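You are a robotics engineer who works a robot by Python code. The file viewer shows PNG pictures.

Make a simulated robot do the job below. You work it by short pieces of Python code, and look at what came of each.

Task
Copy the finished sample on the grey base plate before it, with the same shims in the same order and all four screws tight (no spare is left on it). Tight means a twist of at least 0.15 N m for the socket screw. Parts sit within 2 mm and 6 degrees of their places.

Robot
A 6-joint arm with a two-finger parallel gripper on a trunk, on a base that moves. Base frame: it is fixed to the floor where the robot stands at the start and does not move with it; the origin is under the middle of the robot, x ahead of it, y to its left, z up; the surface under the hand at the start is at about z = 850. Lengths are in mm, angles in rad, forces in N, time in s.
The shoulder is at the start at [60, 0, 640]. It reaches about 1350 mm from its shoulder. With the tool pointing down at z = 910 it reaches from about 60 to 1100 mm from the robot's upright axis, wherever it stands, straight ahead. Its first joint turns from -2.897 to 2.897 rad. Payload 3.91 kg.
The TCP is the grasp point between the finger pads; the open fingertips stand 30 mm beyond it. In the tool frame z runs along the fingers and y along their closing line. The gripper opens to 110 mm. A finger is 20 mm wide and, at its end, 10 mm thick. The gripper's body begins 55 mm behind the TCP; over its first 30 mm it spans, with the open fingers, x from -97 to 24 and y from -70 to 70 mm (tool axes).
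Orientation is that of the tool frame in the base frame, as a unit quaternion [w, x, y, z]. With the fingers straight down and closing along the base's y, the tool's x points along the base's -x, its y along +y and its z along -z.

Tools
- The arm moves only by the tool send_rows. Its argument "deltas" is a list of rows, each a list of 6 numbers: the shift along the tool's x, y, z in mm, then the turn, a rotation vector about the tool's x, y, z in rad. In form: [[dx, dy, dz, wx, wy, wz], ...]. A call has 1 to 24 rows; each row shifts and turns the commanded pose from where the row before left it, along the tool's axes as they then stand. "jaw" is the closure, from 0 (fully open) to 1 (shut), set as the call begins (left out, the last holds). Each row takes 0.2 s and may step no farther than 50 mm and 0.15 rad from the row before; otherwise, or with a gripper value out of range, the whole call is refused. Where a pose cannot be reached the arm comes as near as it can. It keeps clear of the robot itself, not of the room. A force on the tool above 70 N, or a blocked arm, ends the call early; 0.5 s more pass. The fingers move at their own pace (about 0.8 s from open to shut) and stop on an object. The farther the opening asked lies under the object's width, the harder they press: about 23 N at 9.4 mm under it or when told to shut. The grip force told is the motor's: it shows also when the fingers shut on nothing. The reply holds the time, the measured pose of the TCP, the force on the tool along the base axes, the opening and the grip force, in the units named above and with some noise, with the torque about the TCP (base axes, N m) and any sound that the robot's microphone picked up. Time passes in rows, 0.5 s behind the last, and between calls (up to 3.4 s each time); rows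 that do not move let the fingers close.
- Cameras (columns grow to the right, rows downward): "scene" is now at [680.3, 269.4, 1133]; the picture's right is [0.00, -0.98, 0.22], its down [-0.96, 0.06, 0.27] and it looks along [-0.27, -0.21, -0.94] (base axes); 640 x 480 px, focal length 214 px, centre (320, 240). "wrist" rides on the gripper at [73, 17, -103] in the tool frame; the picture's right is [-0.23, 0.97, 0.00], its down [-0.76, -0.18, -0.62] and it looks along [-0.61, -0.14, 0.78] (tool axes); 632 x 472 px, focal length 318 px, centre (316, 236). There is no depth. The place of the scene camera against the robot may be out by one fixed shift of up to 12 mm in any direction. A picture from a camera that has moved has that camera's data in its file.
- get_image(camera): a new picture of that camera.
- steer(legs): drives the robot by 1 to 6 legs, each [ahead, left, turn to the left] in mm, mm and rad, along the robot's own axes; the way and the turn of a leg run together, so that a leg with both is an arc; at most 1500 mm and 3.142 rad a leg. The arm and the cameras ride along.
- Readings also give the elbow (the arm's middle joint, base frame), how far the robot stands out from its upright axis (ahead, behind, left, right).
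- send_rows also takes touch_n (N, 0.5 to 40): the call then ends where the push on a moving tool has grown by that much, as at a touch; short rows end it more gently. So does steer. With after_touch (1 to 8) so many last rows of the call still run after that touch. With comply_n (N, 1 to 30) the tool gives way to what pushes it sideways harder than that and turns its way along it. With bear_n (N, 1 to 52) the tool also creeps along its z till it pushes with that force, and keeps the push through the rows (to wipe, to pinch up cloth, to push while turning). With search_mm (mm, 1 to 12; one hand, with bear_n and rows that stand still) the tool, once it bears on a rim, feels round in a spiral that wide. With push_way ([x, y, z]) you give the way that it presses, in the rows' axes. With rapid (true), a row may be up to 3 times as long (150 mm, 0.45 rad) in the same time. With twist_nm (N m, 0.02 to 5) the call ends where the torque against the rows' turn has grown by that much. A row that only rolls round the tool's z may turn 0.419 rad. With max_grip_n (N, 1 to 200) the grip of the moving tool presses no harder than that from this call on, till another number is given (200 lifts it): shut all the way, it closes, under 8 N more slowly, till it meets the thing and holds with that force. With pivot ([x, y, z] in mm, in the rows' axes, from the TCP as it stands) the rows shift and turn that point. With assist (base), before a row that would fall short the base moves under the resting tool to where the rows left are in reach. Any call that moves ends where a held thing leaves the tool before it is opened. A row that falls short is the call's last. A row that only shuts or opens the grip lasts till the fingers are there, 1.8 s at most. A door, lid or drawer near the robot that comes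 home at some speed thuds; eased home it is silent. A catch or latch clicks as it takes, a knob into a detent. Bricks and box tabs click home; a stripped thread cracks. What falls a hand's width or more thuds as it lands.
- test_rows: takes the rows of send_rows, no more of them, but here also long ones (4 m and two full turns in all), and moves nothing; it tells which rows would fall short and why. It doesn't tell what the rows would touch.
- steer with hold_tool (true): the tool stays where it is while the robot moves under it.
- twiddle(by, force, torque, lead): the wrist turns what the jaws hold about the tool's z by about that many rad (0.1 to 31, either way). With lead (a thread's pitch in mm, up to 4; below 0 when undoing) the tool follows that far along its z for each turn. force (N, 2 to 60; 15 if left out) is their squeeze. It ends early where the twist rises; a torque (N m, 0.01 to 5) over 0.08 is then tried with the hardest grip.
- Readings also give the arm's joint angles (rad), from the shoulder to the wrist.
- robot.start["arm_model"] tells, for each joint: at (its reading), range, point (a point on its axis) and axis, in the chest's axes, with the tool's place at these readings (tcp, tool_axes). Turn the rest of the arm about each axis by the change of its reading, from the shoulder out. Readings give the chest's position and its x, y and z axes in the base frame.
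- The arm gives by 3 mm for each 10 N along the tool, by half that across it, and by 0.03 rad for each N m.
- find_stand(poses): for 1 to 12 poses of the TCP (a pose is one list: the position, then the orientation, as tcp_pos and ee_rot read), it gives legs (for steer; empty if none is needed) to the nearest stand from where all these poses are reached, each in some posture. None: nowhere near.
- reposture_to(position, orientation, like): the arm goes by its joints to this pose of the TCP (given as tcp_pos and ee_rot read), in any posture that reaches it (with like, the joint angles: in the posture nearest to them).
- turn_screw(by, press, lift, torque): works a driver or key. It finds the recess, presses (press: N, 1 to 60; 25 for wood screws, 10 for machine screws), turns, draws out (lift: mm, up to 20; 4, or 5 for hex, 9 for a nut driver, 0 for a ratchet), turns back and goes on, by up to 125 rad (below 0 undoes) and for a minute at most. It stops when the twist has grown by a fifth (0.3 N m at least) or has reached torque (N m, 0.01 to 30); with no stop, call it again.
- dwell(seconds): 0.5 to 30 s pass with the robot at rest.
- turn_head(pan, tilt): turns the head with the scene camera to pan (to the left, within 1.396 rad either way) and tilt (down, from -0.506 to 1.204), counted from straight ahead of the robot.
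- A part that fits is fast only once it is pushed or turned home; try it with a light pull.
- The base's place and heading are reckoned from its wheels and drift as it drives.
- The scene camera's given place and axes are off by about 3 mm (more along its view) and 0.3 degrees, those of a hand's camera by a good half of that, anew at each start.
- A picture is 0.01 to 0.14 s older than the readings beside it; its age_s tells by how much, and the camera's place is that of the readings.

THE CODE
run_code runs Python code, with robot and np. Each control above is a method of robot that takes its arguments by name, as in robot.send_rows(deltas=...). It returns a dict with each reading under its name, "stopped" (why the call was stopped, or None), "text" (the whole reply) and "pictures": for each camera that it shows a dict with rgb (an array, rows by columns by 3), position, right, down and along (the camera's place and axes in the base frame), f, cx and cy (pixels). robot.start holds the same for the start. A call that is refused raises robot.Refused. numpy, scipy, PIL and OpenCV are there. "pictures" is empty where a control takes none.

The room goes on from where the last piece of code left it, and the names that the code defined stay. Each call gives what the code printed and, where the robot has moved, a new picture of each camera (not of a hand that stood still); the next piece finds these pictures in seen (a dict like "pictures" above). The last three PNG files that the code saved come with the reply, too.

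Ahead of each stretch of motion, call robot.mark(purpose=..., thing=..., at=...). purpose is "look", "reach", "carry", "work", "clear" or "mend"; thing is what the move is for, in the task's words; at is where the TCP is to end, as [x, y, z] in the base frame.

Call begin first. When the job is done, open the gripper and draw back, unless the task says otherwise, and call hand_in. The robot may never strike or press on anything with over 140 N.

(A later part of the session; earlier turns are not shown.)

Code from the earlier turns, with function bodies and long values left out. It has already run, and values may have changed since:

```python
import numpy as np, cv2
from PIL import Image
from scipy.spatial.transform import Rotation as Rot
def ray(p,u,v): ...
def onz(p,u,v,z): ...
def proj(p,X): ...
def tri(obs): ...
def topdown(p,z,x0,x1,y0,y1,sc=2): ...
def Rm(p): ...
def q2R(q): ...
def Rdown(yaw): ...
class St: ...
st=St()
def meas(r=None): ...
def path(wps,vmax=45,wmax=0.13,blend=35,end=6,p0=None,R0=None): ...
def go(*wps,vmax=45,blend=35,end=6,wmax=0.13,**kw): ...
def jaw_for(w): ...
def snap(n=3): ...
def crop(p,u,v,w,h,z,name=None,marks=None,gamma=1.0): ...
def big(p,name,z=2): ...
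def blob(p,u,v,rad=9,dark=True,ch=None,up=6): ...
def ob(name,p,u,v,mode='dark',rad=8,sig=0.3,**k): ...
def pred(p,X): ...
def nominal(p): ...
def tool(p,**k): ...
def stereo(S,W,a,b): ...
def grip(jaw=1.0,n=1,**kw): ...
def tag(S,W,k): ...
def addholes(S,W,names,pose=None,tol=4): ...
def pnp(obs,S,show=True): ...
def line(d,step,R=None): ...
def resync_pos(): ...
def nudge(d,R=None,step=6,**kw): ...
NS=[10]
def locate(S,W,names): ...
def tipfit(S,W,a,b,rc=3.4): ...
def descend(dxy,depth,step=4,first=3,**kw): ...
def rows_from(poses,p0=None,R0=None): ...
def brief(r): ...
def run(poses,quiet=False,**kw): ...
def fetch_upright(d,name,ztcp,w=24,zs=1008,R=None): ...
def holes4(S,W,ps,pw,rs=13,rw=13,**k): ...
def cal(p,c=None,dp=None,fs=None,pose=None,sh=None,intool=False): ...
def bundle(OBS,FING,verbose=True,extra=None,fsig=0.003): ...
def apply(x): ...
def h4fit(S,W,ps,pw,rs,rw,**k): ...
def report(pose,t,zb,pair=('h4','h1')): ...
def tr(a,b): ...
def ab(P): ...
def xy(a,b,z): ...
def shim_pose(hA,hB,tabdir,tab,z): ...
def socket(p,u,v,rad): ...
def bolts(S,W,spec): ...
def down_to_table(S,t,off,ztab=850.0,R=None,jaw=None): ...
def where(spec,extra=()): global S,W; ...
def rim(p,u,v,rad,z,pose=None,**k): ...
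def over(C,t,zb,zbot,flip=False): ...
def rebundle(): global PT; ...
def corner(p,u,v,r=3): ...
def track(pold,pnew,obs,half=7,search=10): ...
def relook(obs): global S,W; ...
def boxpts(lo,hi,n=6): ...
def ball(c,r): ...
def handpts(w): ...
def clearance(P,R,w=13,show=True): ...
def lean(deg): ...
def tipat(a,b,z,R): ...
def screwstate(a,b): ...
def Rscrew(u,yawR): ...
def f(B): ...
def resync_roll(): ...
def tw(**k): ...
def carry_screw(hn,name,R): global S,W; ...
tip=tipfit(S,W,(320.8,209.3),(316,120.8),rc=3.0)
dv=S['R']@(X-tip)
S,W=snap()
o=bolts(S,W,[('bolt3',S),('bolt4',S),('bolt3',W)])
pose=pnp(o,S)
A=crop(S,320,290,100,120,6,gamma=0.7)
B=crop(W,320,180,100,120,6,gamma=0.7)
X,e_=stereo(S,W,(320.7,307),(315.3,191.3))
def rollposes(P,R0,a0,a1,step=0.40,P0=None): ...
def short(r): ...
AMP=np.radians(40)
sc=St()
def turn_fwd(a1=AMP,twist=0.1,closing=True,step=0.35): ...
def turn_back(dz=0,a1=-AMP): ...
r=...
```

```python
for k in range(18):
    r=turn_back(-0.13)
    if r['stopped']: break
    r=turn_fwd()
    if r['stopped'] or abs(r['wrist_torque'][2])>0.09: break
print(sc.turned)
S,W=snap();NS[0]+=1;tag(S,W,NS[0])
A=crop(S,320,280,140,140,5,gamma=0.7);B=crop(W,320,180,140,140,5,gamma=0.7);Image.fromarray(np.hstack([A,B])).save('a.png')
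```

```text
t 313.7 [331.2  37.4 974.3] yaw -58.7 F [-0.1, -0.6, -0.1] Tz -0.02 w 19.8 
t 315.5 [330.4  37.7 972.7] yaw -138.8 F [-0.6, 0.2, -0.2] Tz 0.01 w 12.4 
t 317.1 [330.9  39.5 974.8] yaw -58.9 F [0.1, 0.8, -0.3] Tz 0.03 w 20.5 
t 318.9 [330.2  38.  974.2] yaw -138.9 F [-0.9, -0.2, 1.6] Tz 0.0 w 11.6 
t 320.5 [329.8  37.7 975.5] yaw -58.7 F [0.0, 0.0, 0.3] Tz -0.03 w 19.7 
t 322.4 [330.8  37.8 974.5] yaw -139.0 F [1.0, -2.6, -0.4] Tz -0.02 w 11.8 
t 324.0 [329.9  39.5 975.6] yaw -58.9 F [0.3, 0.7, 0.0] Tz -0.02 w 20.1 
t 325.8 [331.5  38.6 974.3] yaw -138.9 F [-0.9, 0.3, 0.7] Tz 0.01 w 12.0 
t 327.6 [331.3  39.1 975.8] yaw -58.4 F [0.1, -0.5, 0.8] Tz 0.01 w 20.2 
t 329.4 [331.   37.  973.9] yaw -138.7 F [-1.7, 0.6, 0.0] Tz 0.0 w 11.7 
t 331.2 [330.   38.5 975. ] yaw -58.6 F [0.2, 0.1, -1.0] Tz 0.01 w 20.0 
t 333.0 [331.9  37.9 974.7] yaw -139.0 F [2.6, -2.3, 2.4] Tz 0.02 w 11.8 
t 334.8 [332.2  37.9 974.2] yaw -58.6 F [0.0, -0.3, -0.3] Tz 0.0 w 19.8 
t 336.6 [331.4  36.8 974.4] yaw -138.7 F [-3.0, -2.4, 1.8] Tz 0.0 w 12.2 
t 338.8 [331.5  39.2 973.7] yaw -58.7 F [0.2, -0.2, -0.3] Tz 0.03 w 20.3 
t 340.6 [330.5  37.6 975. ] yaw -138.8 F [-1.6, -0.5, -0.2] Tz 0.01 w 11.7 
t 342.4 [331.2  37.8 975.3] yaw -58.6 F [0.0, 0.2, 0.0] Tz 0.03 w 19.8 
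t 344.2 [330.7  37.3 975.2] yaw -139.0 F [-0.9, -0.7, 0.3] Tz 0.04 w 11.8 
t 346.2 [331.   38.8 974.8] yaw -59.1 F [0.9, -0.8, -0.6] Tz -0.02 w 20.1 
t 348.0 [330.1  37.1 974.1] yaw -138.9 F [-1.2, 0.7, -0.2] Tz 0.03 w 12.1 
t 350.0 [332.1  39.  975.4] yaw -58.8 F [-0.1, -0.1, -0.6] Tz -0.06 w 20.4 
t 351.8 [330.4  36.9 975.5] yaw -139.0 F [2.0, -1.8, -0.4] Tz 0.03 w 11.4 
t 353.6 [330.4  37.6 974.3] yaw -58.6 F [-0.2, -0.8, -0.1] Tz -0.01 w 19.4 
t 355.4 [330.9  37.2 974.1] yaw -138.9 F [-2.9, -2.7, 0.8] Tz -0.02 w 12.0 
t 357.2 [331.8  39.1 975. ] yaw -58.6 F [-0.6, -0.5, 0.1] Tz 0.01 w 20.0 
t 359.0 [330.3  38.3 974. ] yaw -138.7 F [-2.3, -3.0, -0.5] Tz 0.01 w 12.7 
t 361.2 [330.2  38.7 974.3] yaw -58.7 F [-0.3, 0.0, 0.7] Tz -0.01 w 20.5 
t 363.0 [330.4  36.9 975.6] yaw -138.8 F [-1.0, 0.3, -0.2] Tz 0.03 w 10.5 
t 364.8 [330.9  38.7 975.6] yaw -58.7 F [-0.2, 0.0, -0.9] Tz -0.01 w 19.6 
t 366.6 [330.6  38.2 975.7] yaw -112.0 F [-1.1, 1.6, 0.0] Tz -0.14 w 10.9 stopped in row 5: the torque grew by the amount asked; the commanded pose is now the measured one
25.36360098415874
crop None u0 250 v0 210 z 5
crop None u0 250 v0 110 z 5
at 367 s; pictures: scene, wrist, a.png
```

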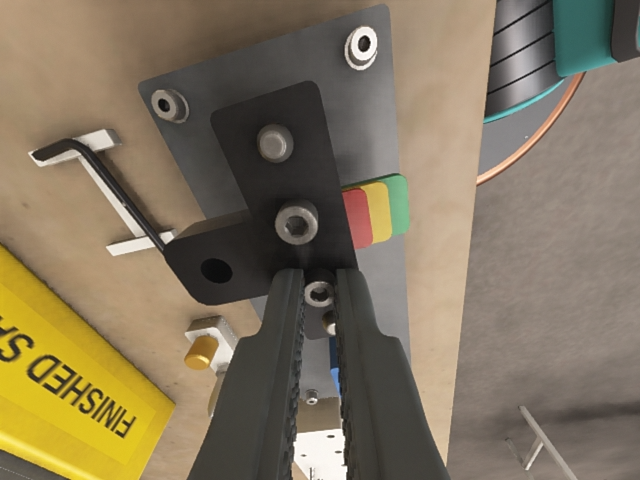

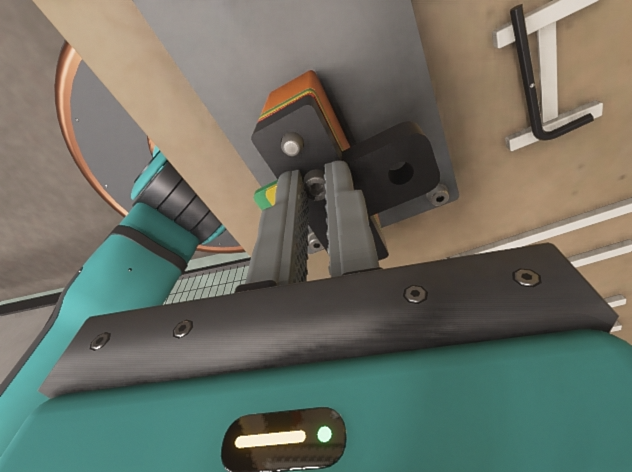

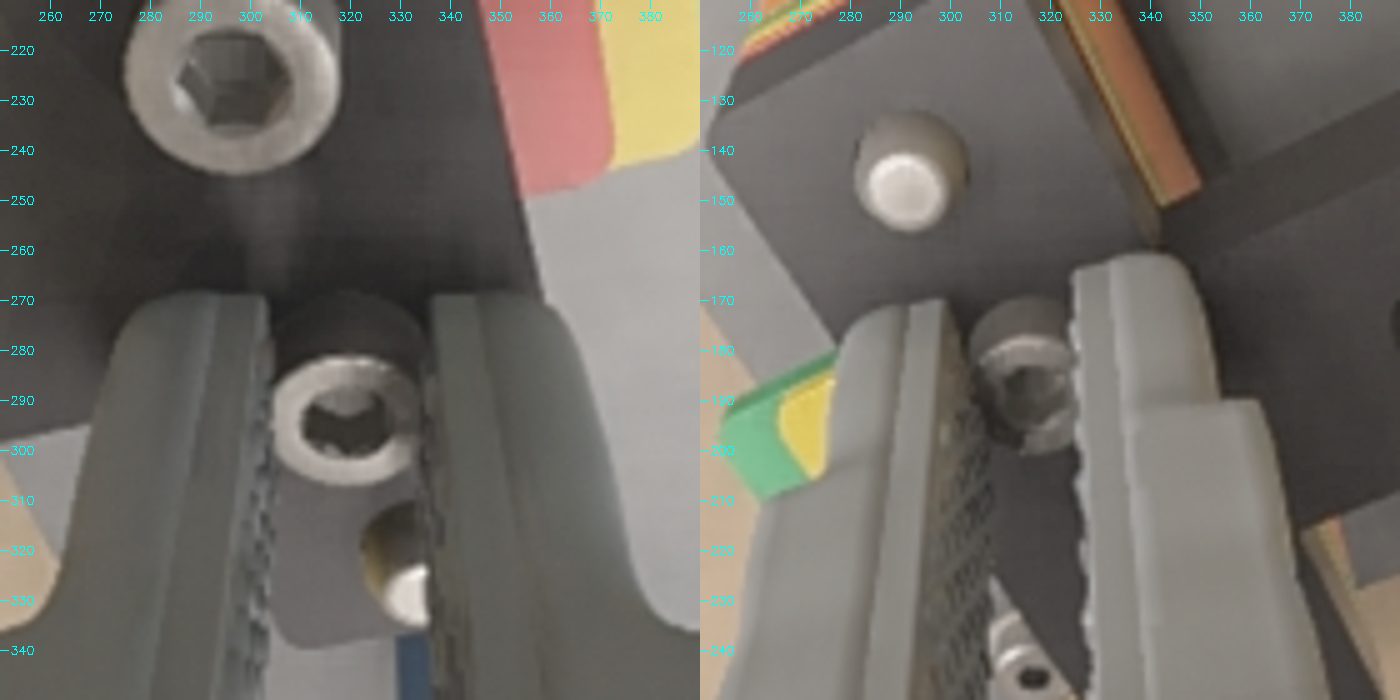

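```python
import inspect
p,R=meas()
st.cp=p.copy(); st.cR=sc.R0@Rot.from_euler('z',sc.a).as_matrix()
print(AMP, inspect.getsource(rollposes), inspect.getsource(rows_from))
robot.mark(purpose="work",thing="socket screw in the orange stack",at=[330.5,38.2,975.0])
r=robot.send_rows(deltas=[[0,0,0,0,0,0.05]]*5+[[0]*6]*2,jaw=1.0,twist_nm=0.1);st.last=r;short(r)
print(r['text'])
```

```text
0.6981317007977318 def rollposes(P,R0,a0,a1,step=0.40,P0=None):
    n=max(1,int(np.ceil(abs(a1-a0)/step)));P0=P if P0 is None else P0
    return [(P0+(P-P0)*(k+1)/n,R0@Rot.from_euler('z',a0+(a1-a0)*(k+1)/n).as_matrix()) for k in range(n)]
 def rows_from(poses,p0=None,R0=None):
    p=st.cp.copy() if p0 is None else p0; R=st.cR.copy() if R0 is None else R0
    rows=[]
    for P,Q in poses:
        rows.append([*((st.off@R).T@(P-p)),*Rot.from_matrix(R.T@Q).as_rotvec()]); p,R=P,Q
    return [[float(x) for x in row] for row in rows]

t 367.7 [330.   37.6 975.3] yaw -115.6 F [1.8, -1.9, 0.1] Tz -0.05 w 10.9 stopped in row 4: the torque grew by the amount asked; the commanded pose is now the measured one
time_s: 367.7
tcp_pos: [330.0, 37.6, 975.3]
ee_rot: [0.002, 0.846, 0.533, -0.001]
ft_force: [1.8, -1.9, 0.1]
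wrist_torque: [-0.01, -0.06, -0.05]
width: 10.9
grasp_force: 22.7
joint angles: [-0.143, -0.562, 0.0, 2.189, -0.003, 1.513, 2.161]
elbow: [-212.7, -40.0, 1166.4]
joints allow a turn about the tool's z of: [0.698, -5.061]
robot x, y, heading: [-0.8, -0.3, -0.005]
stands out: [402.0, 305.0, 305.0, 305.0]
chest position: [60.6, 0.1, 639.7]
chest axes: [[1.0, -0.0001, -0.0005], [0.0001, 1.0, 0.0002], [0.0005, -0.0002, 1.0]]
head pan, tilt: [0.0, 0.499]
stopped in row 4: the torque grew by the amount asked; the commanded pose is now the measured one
at 368 s; pictures: scene, wrist
```

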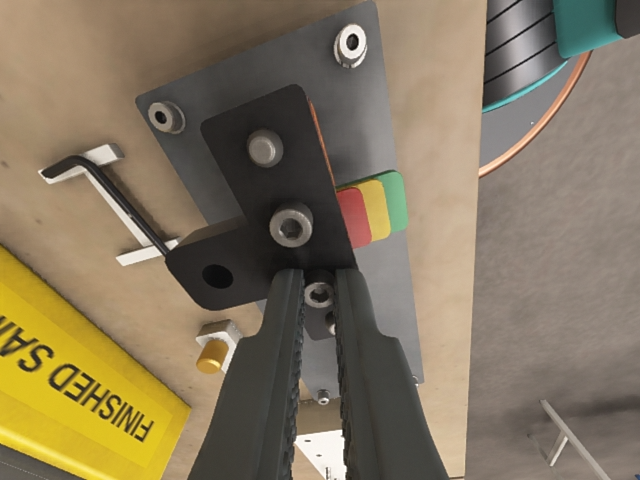

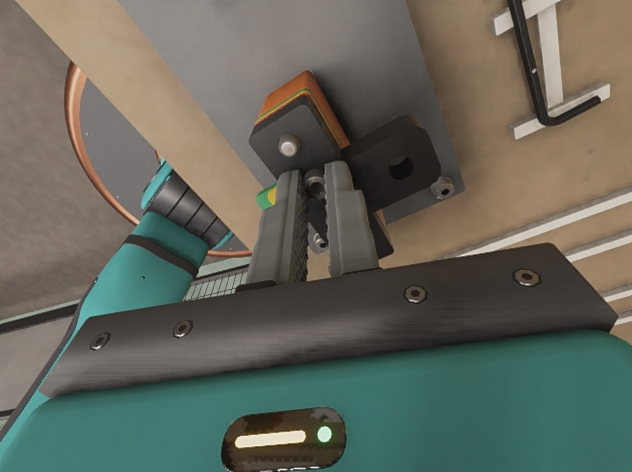

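```python
r=robot.send_rows(deltas=[[0,0,0,0,0,0.03]]*3+[[0]*6]*2,jaw=1.0,twist_nm=0.3);st.last=r;short(r)
print(r['text'])
```

```text
t 369.1 [330.   37.6 975.3] yaw -120.7 F [2.6, 0.6, 2.1] Tz 0.14 w 11.0 
time_s: 369.1
tcp_pos: [330.0, 37.6, 975.3]
ee_rot: [0.001, 0.869, 0.495, 0.0]
ft_force: [2.6, 0.6, 2.1]
mean force: [2.66, 1.74, 2.0]
wrist_torque: [-0.01, -0.09, 0.14]
width: 11.0
grasp_force: 22.6
joint angles: [-0.141, -0.562, 0.0, 2.19, -0.002, 1.513, 2.248]
elbow: [-212.7, -40.0, 1166.4]
joints allow a turn about the tool's z of: [0.698, -5.236]
robot x, y, heading: [-0.8, -0.3, -0.005]
stands out: [408.0, 305.0, 305.0, 305.0]
chest position: [60.6, 0.3, 639.7]
chest axes: [[1.0, 0.0, -0.0006], [0.0, 1.0, 0.0], [0.0006, 0.0, 1.0]]
head pan, tilt: [0.0, 0.499]
at 369 s; pictures: scene, wrist
```

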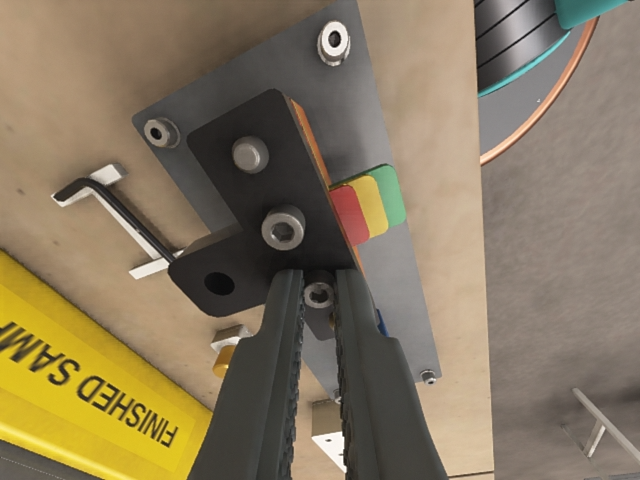

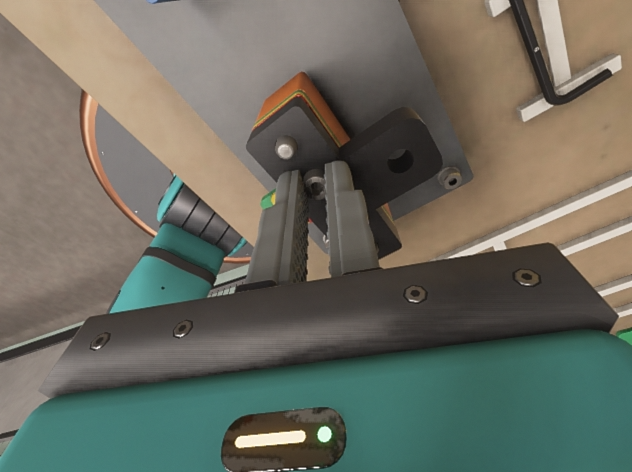

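```python
S0=seen['scene']
r=robot.send_rows(deltas=[[0,0,0,0,0,0.04]]*3+[[0]*6]*2,jaw=1.0,twist_nm=0.3);st.last=r;short(r)
print(r['wrist_torque'],r.get('mean force'))
S,W=snap()
from PIL import Image
a=Image.fromarray(S0['rgb'][265:325,290:350]).resize((600,600),Image.BICUBIC);b=Image.fromarray(S['rgb'][265:325,290:350]).resize((600,600),Image.BICUBIC)
im=Image.new('RGB',(1200,600));im.paste(a,(0,0));im.paste(b,(600,0))
im=im.point(lambda v:int(255*(v/255)**0.6));im.save('cmp.png')
```

```text
t 370.2 [330.   37.8 975.3] yaw -127.5 F [1.7, -0.9, 0.7] Tz 0.13 w 11.6 
[-0.02, 0.0, 0.13] [2.24, -1.81, -0.06]
at 370 s; pictures: scene, wrist, cmp.png
```

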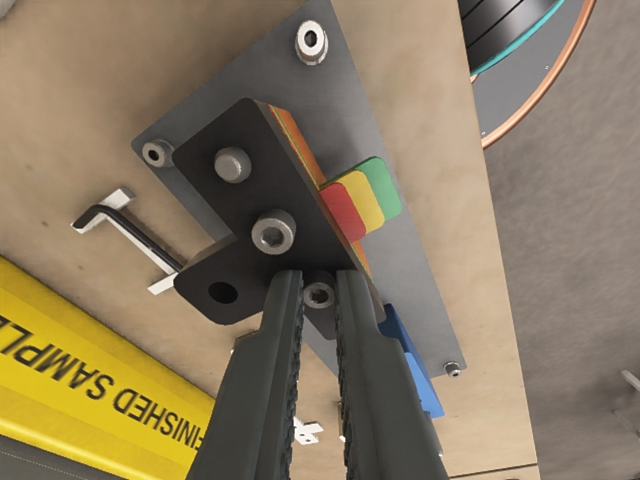

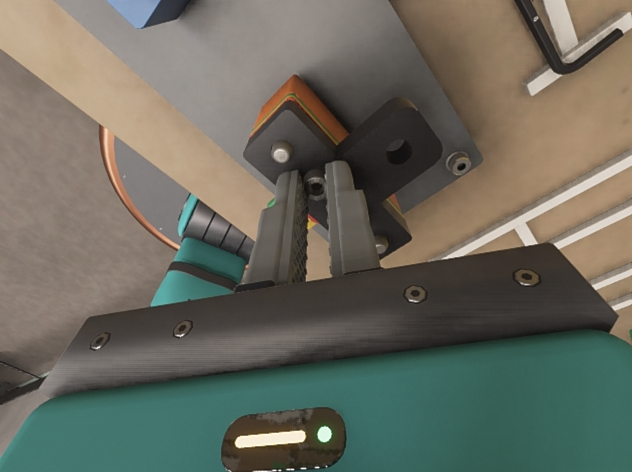

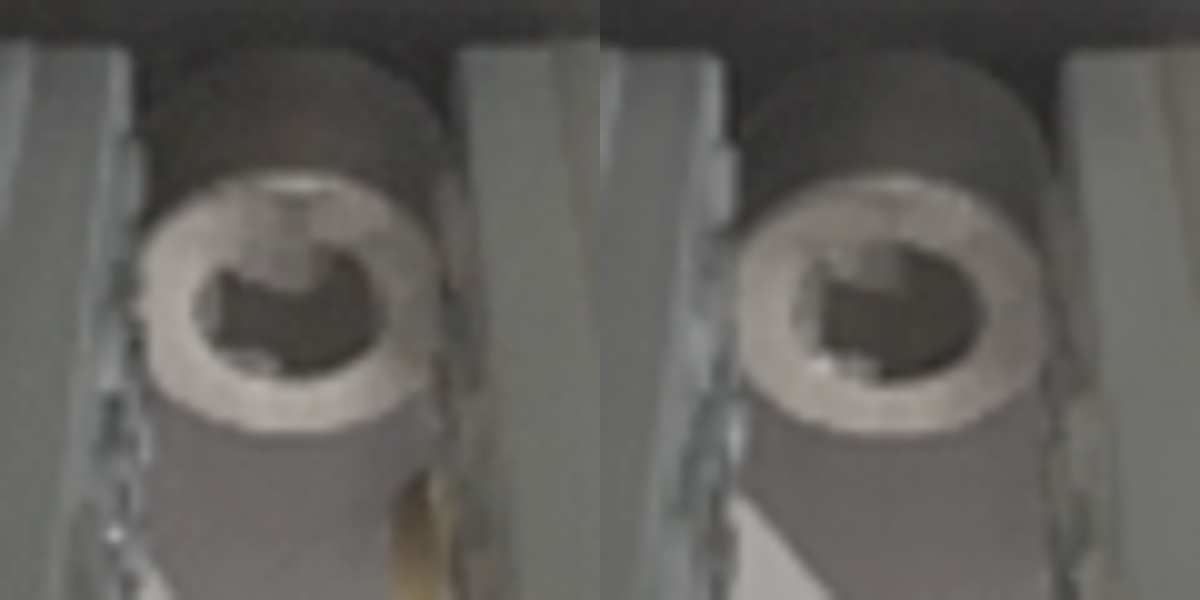

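```python
sc.a=np.radians(127.5-98.8); p,R=meas(); st.cR=sc.R0@Rot.from_euler('z',sc.a).as_matrix(); st.cp=p.copy()
sc.P=np.array([330.3,37.9,975.3])
robot.mark(purpose="work",thing="socket screw in the orange stack",at=[330.3,37.9,971.5])
turn_back(dz=-4.3,a1=-0.3)
print(st.last['text'])
```

```text
Traceback (most recent call last):
  File "code111", line 4, in <module>
    turn_back(dz=-4.3,a1=-0.3)
    ~~~~~~~~~^^^^^^^^^^^^^^^^^
  File "code105", line 19, in turn_back
    r=robot.send_rows(deltas=rows_from(ps),jaw=jaw_for(20));st.last=r;short(r)
Refused: row 2 steps farther than a row can; nothing moved
at 370 s; pictures: scene, wrist
```

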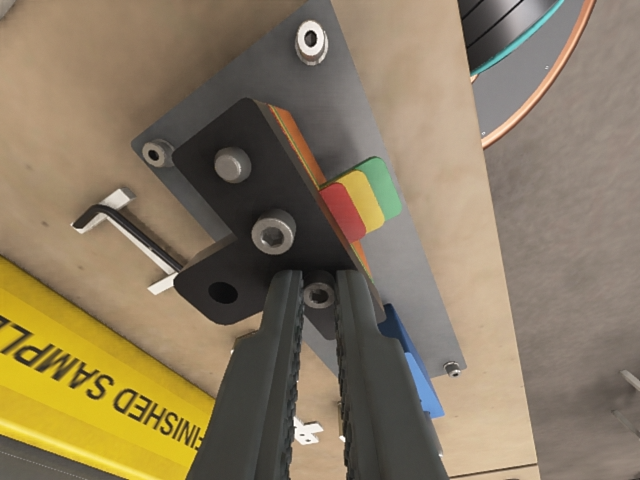

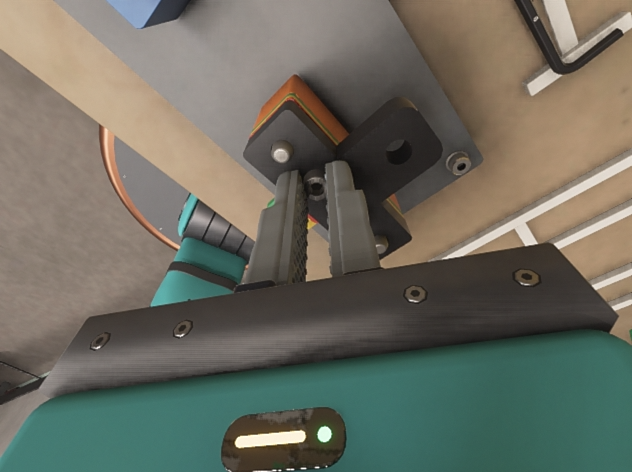

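```python
def turn_back(dz=0,a1=-AMP,w=20):
    sc.P=sc.P+[0,0,dz]
    ps=[(st.cp.copy(),st.cR.copy())]+rollposes(st.cp.copy(),sc.R0,sc.a,a1,0.41)
    if np.linalg.norm(sc.P-st.cp)>0.05: ps.append((sc.P.copy(),ps[-1][1].copy()))
    r=robot.send_rows(deltas=rows_from(ps),jaw=jaw_for(w));st.last=r;short(r)
    st.cp,st.cR=ps[-1][0].copy(),ps[-1][1].copy();sc.a=a1;return r
sc.P=np.array([330.3,37.9,975.3])
turn_back(dz=-4.3,a1=-0.3)
print(st.last['text'])
```

```text
t 371.8 [329.4  38.1 971.7] yaw -81.6 F [-0.6, 1.1, 1.8] Tz -0.01 w 20.7 
time_s: 371.8
tcp_pos: [329.4, 38.1, 971.7]
ee_rot: [-0.002, 0.654, 0.757, -0.002]
ft_force: [-0.6, 1.1, 1.8]
wrist_torque: [0.01, -0.04, -0.01]
width: 20.7
grasp_force: 0.1
joint angles: [-0.141, -0.56, 0.0, 2.196, 0.0, 1.51, 1.566]
elbow: [-214.4, -38.6, 1169.2]
joints allow a turn about the tool's z of: [1.396, -4.538]
robot x, y, heading: [-0.8, -0.3, -0.005]
stands out: [390.0, 305.0, 305.0, 305.0]
chest position: [60.4, 0.3, 639.8]
chest axes: [[1.0, 0.0, -0.0003], [0.0, 1.0, 0.0], [0.0003, 0.0, 1.0]]
head pan, tilt: [0.0, 0.499]
at 372 s; pictures: scene, wrist
```

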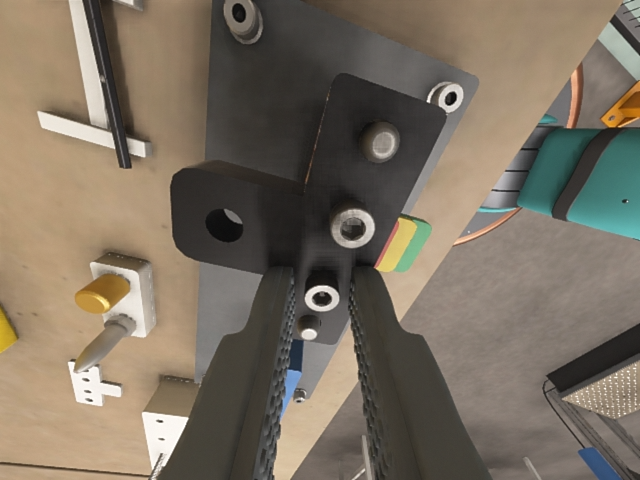

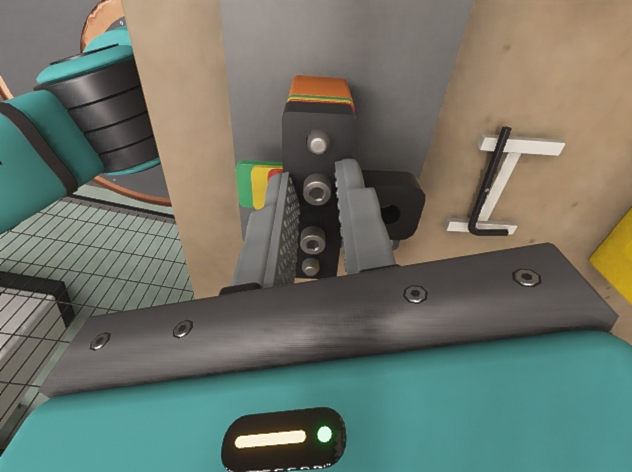

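```python
r=robot.send_rows(deltas=[[0]*6]+[[0,0,0,0,0,0.04]]*4+[[0]*6]*2,jaw=1.0,twist_nm=0.3);st.last=r;short(r)
print(r['wrist_torque'],r.get('mean force'),r['grasp_force'])
if not r['stopped']:
    sc.a+=0.16; st.cR=sc.R0@Rot.from_euler('z',sc.a).as_matrix()
```

```text
t 373.6 [329.6  37.6 971.7] yaw -91.0 F [-1.0, 4.3, 1.8] Tz 0.03 w 12.3 
[0.06, -0.02, 0.03] [-1.25, 2.96, 2.22] 22.2
at 374 s; pictures: scene, wrist
```

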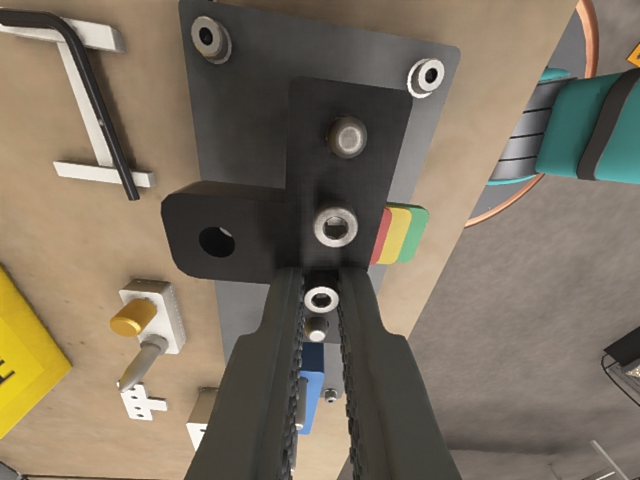

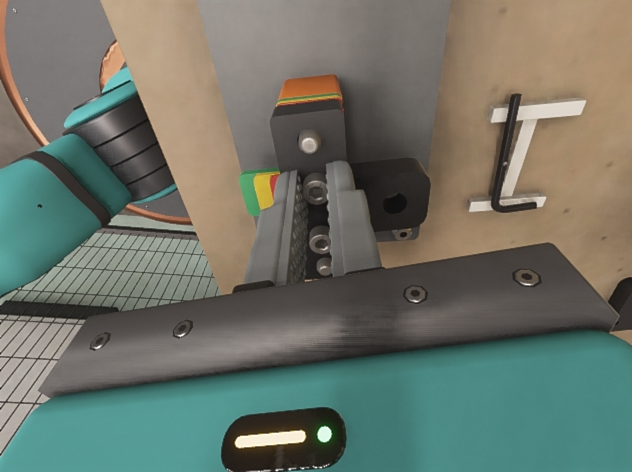

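```python
r=robot.send_rows(deltas=[[0,0,0,0,0,0.07]]*6+[[0]*6]*2,jaw=1.0,twist_nm=0.3);st.last=r;short(r)
print(r['wrist_torque'],r.get('mean force'),r['grasp_force'])
if not r['stopped']:
    sc.a+=0.42; st.cR=sc.R0@Rot.from_euler('z',sc.a).as_matrix()
```

```text
t 375.3 [329.8  37.9 971.7] yaw -114.9 F [1.5, -0.2, 1.4] Tz 0.11 w 11.3 
[-0.05, -0.06, 0.11] [0.26, -0.81, 1.89] 23.3
at 375 s; pictures: scene, wrist
```

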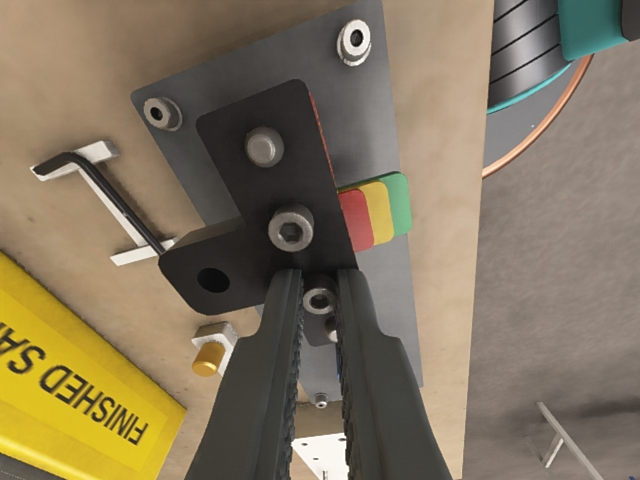

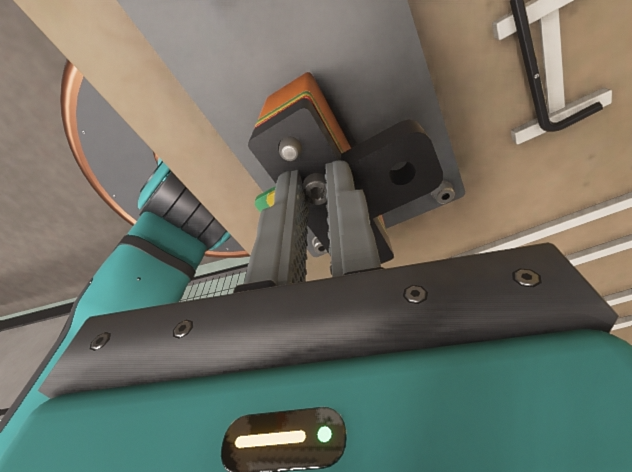

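```python
def rect(p,C,half=12,px=25,z=None,gamma=0.6):
    n=int(2*half*px); g=(np.arange(n)+.5)/px-half
    X=np.stack([C[0]-g[:,None]+0*g[None,:], C[1]-g[None,:]+0*g[:,None], np.full((n,n),C[2])],-1)
    uv=proj(p,X.reshape(-1,3)).reshape(n,n,2).astype(np.float32)-0.5
    a=cv2.remap(p['rgb'],uv[...,0],uv[...,1],cv2.INTER_CUBIC)
    return (255*(a/255.)**gamma).astype(np.uint8)
S2,W2=snap(6)
Sa,Wa=st.log[-2]['scene'],st.log[-2]['wrist']
C6=np.array([330.2,38.0,948.5])
ims=[[rect(cal(p),C6,10,20) for p in (Sa,S2)],[rect(cal(p),C6,10,20) for p in (Wa,W2)]]
Image.fromarray(np.vstack([np.hstack(r) for r in ims])).save('cmp.png')
big(S2,'S.png');big(W2,'W.png')
```

```text
at 375 s; pictures: cmp.png, S.png, W.png
```

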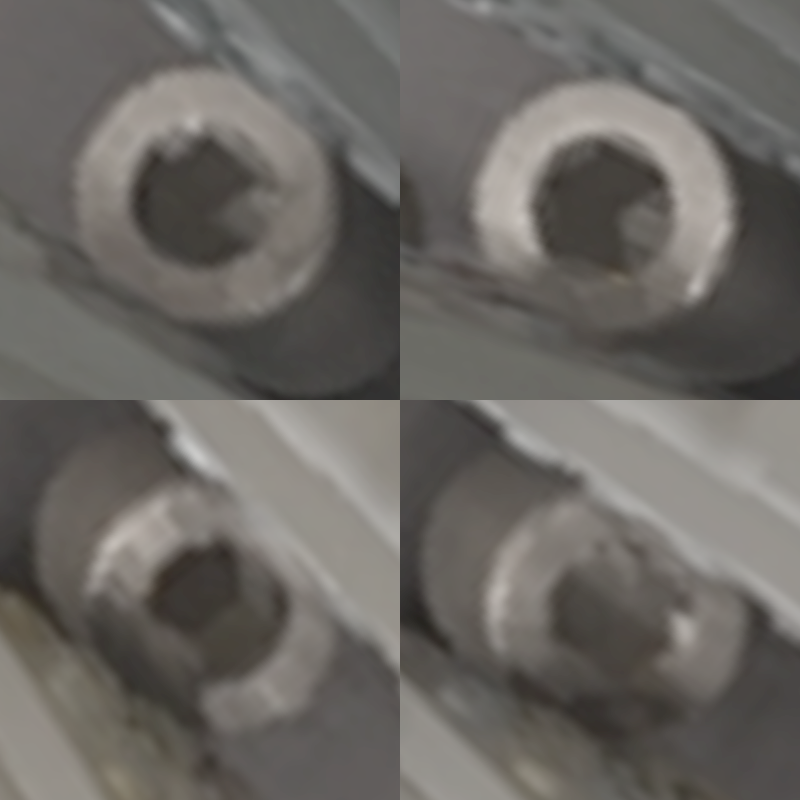

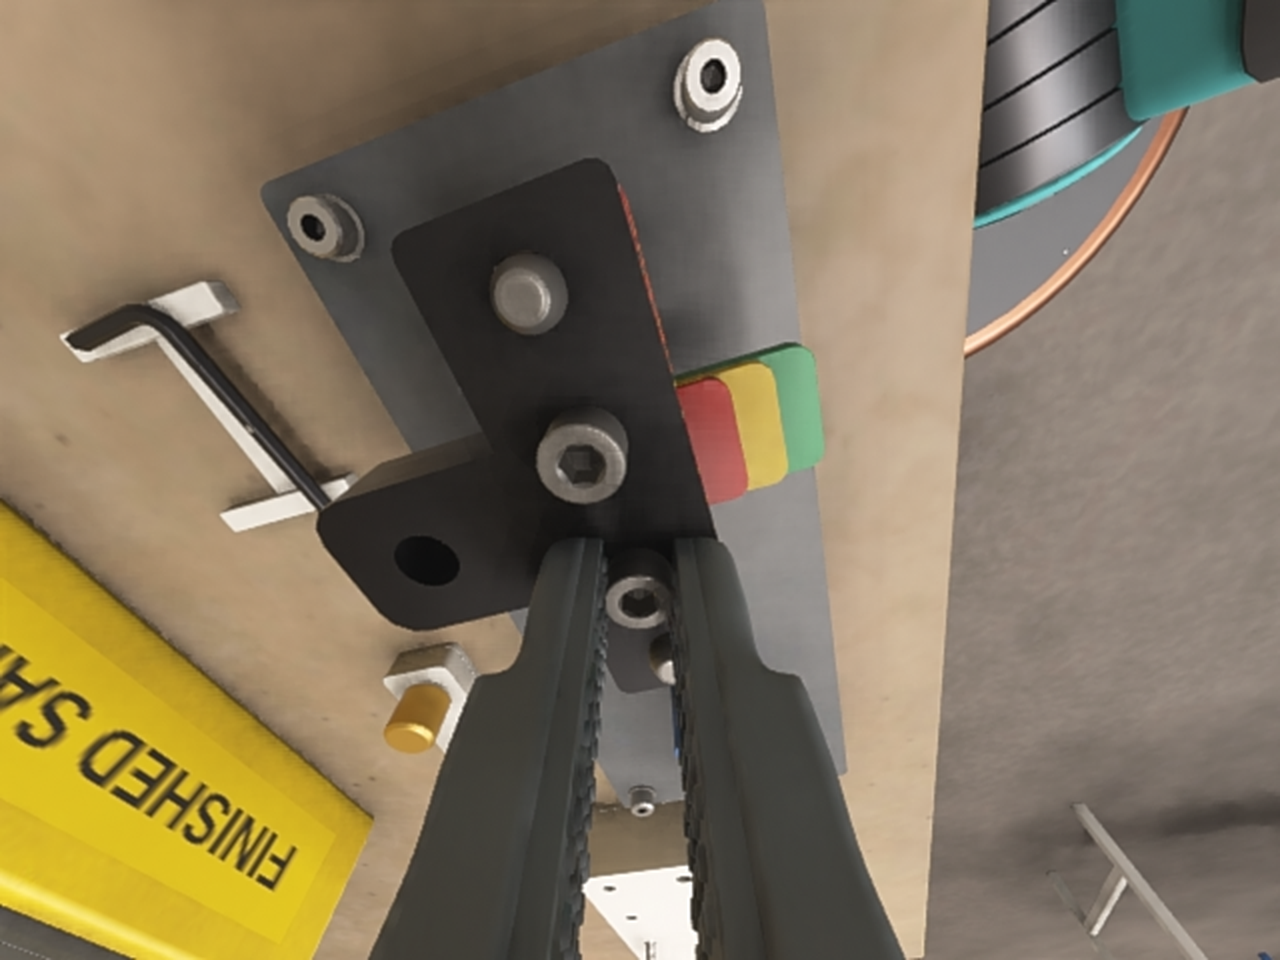

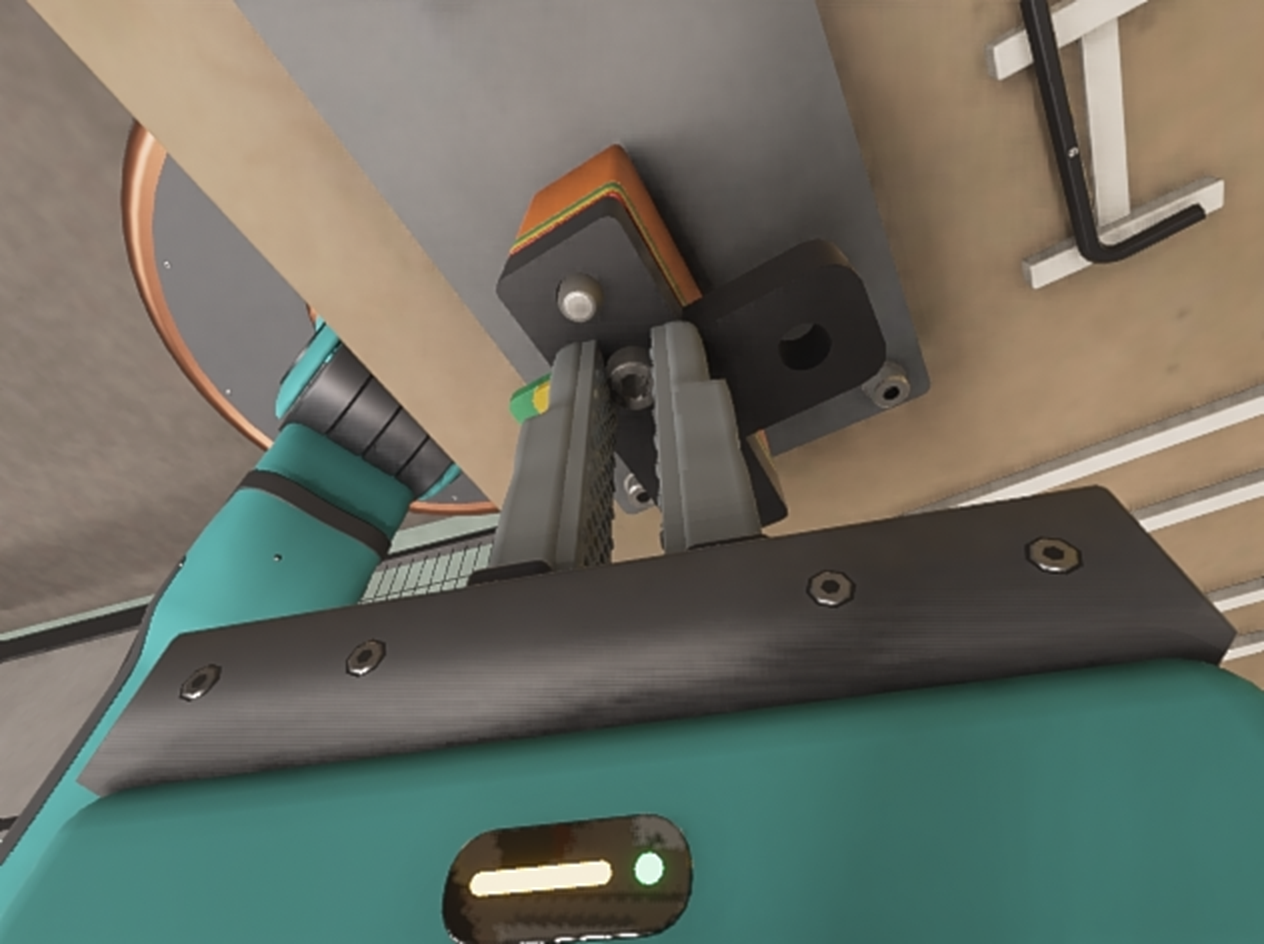

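```python
r=robot.send_rows(deltas=[[0,0,0,0,0,0.08]]*5,jaw=1.0,twist_nm=0.08);st.last=r;short(r)
print(r['wrist_torque'],r['grasp_force'])
M=sc.R0.T@meas(r)[1];sc.a=np.arctan2(M[1,0]-M[0,1],M[0,0]+M[1,1]);st.cR=sc.R0@Rot.from_euler('z',sc.a).as_matrix();print(sc.a)
print([robot.get_image(camera='wrist').get('wrist_torque') for _ in range(8)])
```

```text
t 377.2 [329.9  37.7 971.8] yaw -137.7 F [3.3, -1.5, 0.3] Tz 0.09 w 12.1 
[-0.01, -0.11, 0.09] 22.7
0.6790391716427051
[None, None, None, None, None, None, None, None]
at 377 s; pictures: scene, wrist
```

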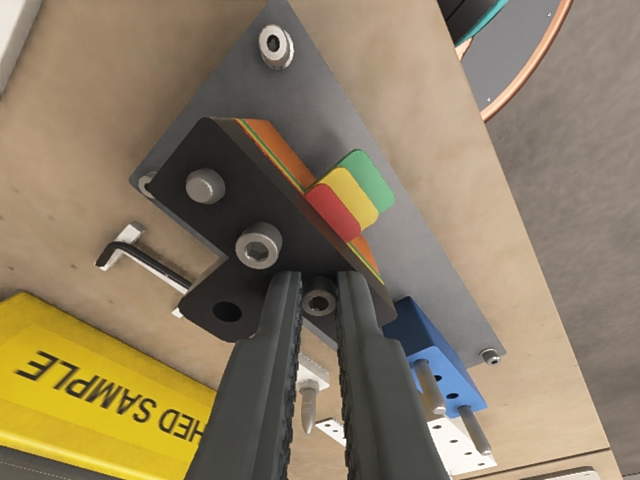

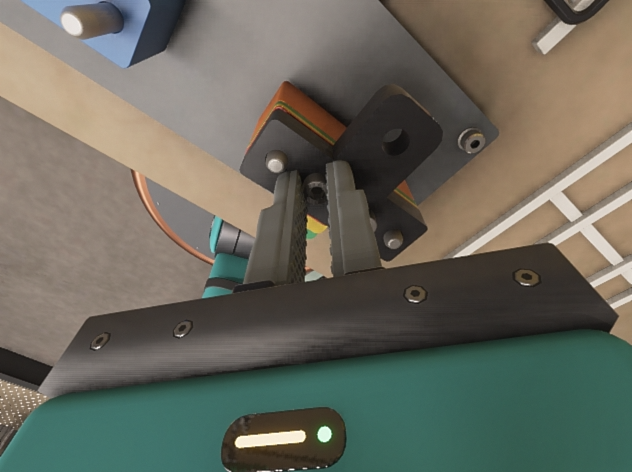

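```python
robot.mark(purpose="reach",thing="first socket screw in the orange stack",at=[325.5,8.3,973.5])
st.cp=np.array([330.0,37.8,971.5])
Ra=sc.R0@Rot.from_euler('z',-AMP).as_matrix()
Rm=sc.R0@Rot.from_euler('z',sc.a-0.15).as_matrix()
Rn=sc.R0@Rot.from_euler('z',-AMP+0.1).as_matrix()
ps=[(st.cp.copy(),st.cR.copy())]+path([([330.0,37.8,986],Rm),([325.5,8.3,986],Rn),([325.5,8.3,983.5],Ra)],vmax=45,wmax=0.145,blend=5)
print(len(ps))
run(ps,jaw=jaw_for(20));sc.a=-AMP
S,W=snap();NS[0]+=1;tag(S,W,NS[0])
m=[proj(cal(S),[*meas()[0][:2],950.1])];crop(S,320,290,100,100,8,'a.png',marks=m,gamma=0.7)
m=[proj(cal(W),[*meas()[0][:2],950.1])];crop(W,316,180,100,100,8,'b.png',marks=m,gamma=0.7)
```

```text
14
t 380.6 tcp [325.8  10.3 984.3] yaw -59.18 zaxis [-0.0037, -0.0025, -1.0] F [0.4, -0.6, -0.3] T [-0.03, -0.03, -0.01] w 19.9 g 0.1 stop: None
   err [0.3 2.  0.8] [-0.0025, 0.0037, -0.0068]
crop a.png u0 270 v0 240 z 8
crop b.png u0 266 v0 130 z 8
at 381 s; pictures: scene, wrist, a.png, b.png
```

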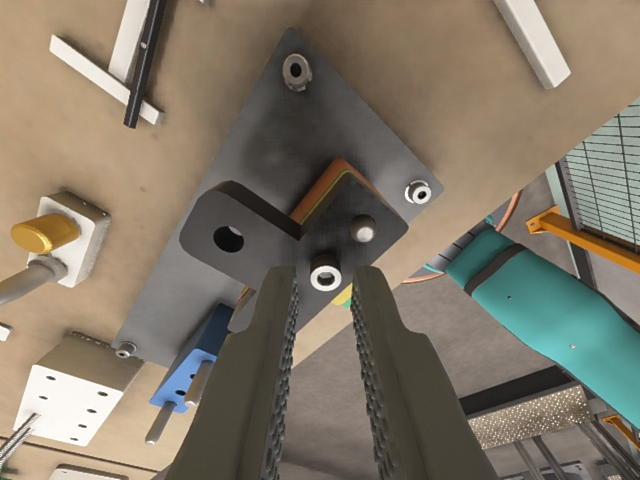

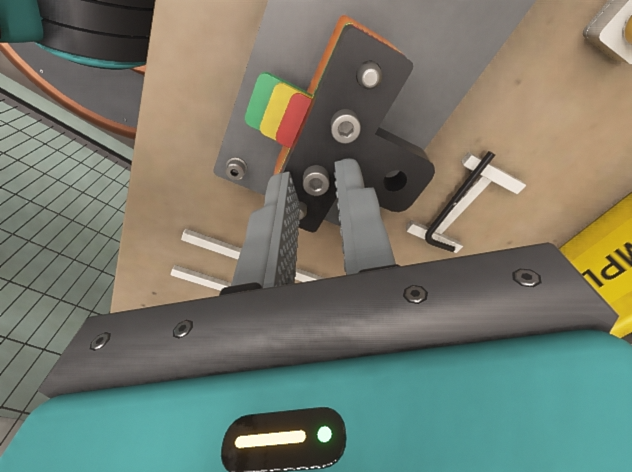

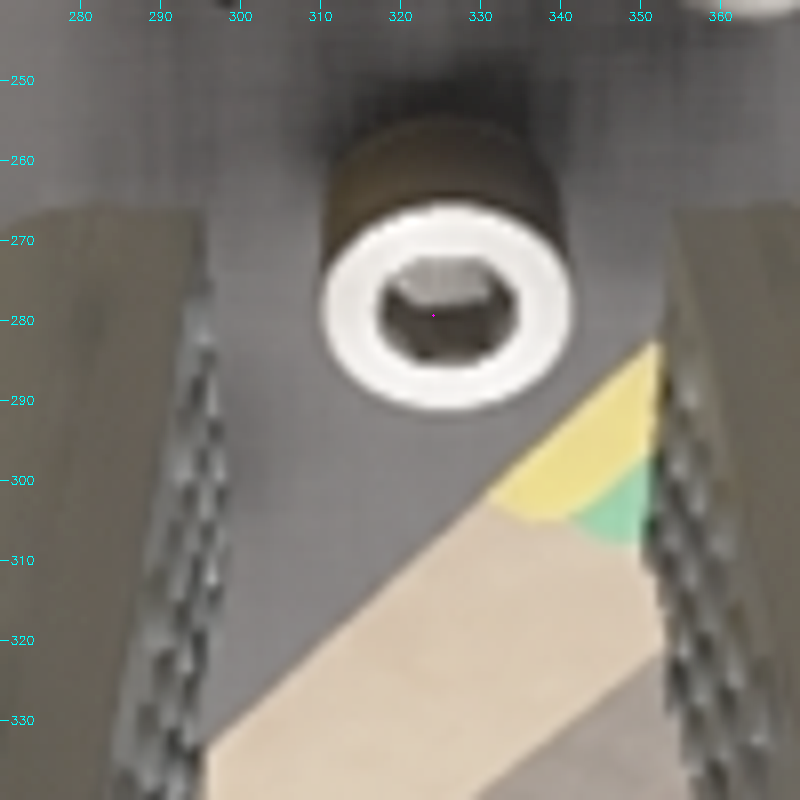

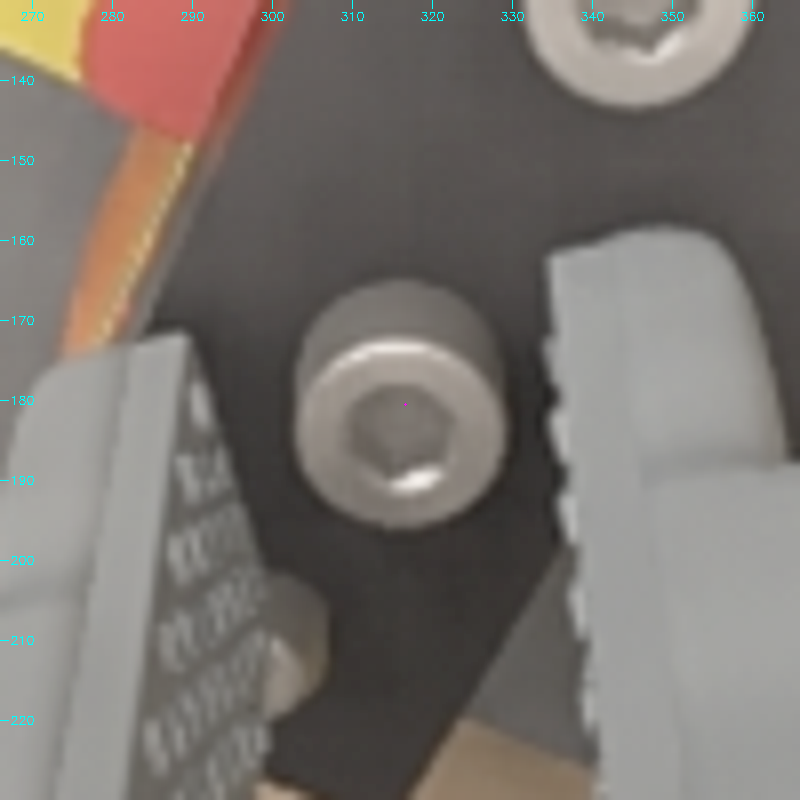

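```python
X,e=tri([(cal(S),325.8,278.3),(cal(W),316.2,184.3)]);print(X,e)
X2=onz(cal(W),345.2,128.7,948.5);print(X2)
# key geometry
big(S,'S.png');big(W,'W.png')
crop(W,465,205,140,120,7,'b.png',gamma=0.7);
```

```text
[326.     8.78 951.13] [[-0.1, -0.0], [-0.0, 0.0]]
[330.24  38.27 948.5 ]
crop b.png u0 395 v0 145 z 7
at 381 s; pictures: S.png, W.png, b.png
```

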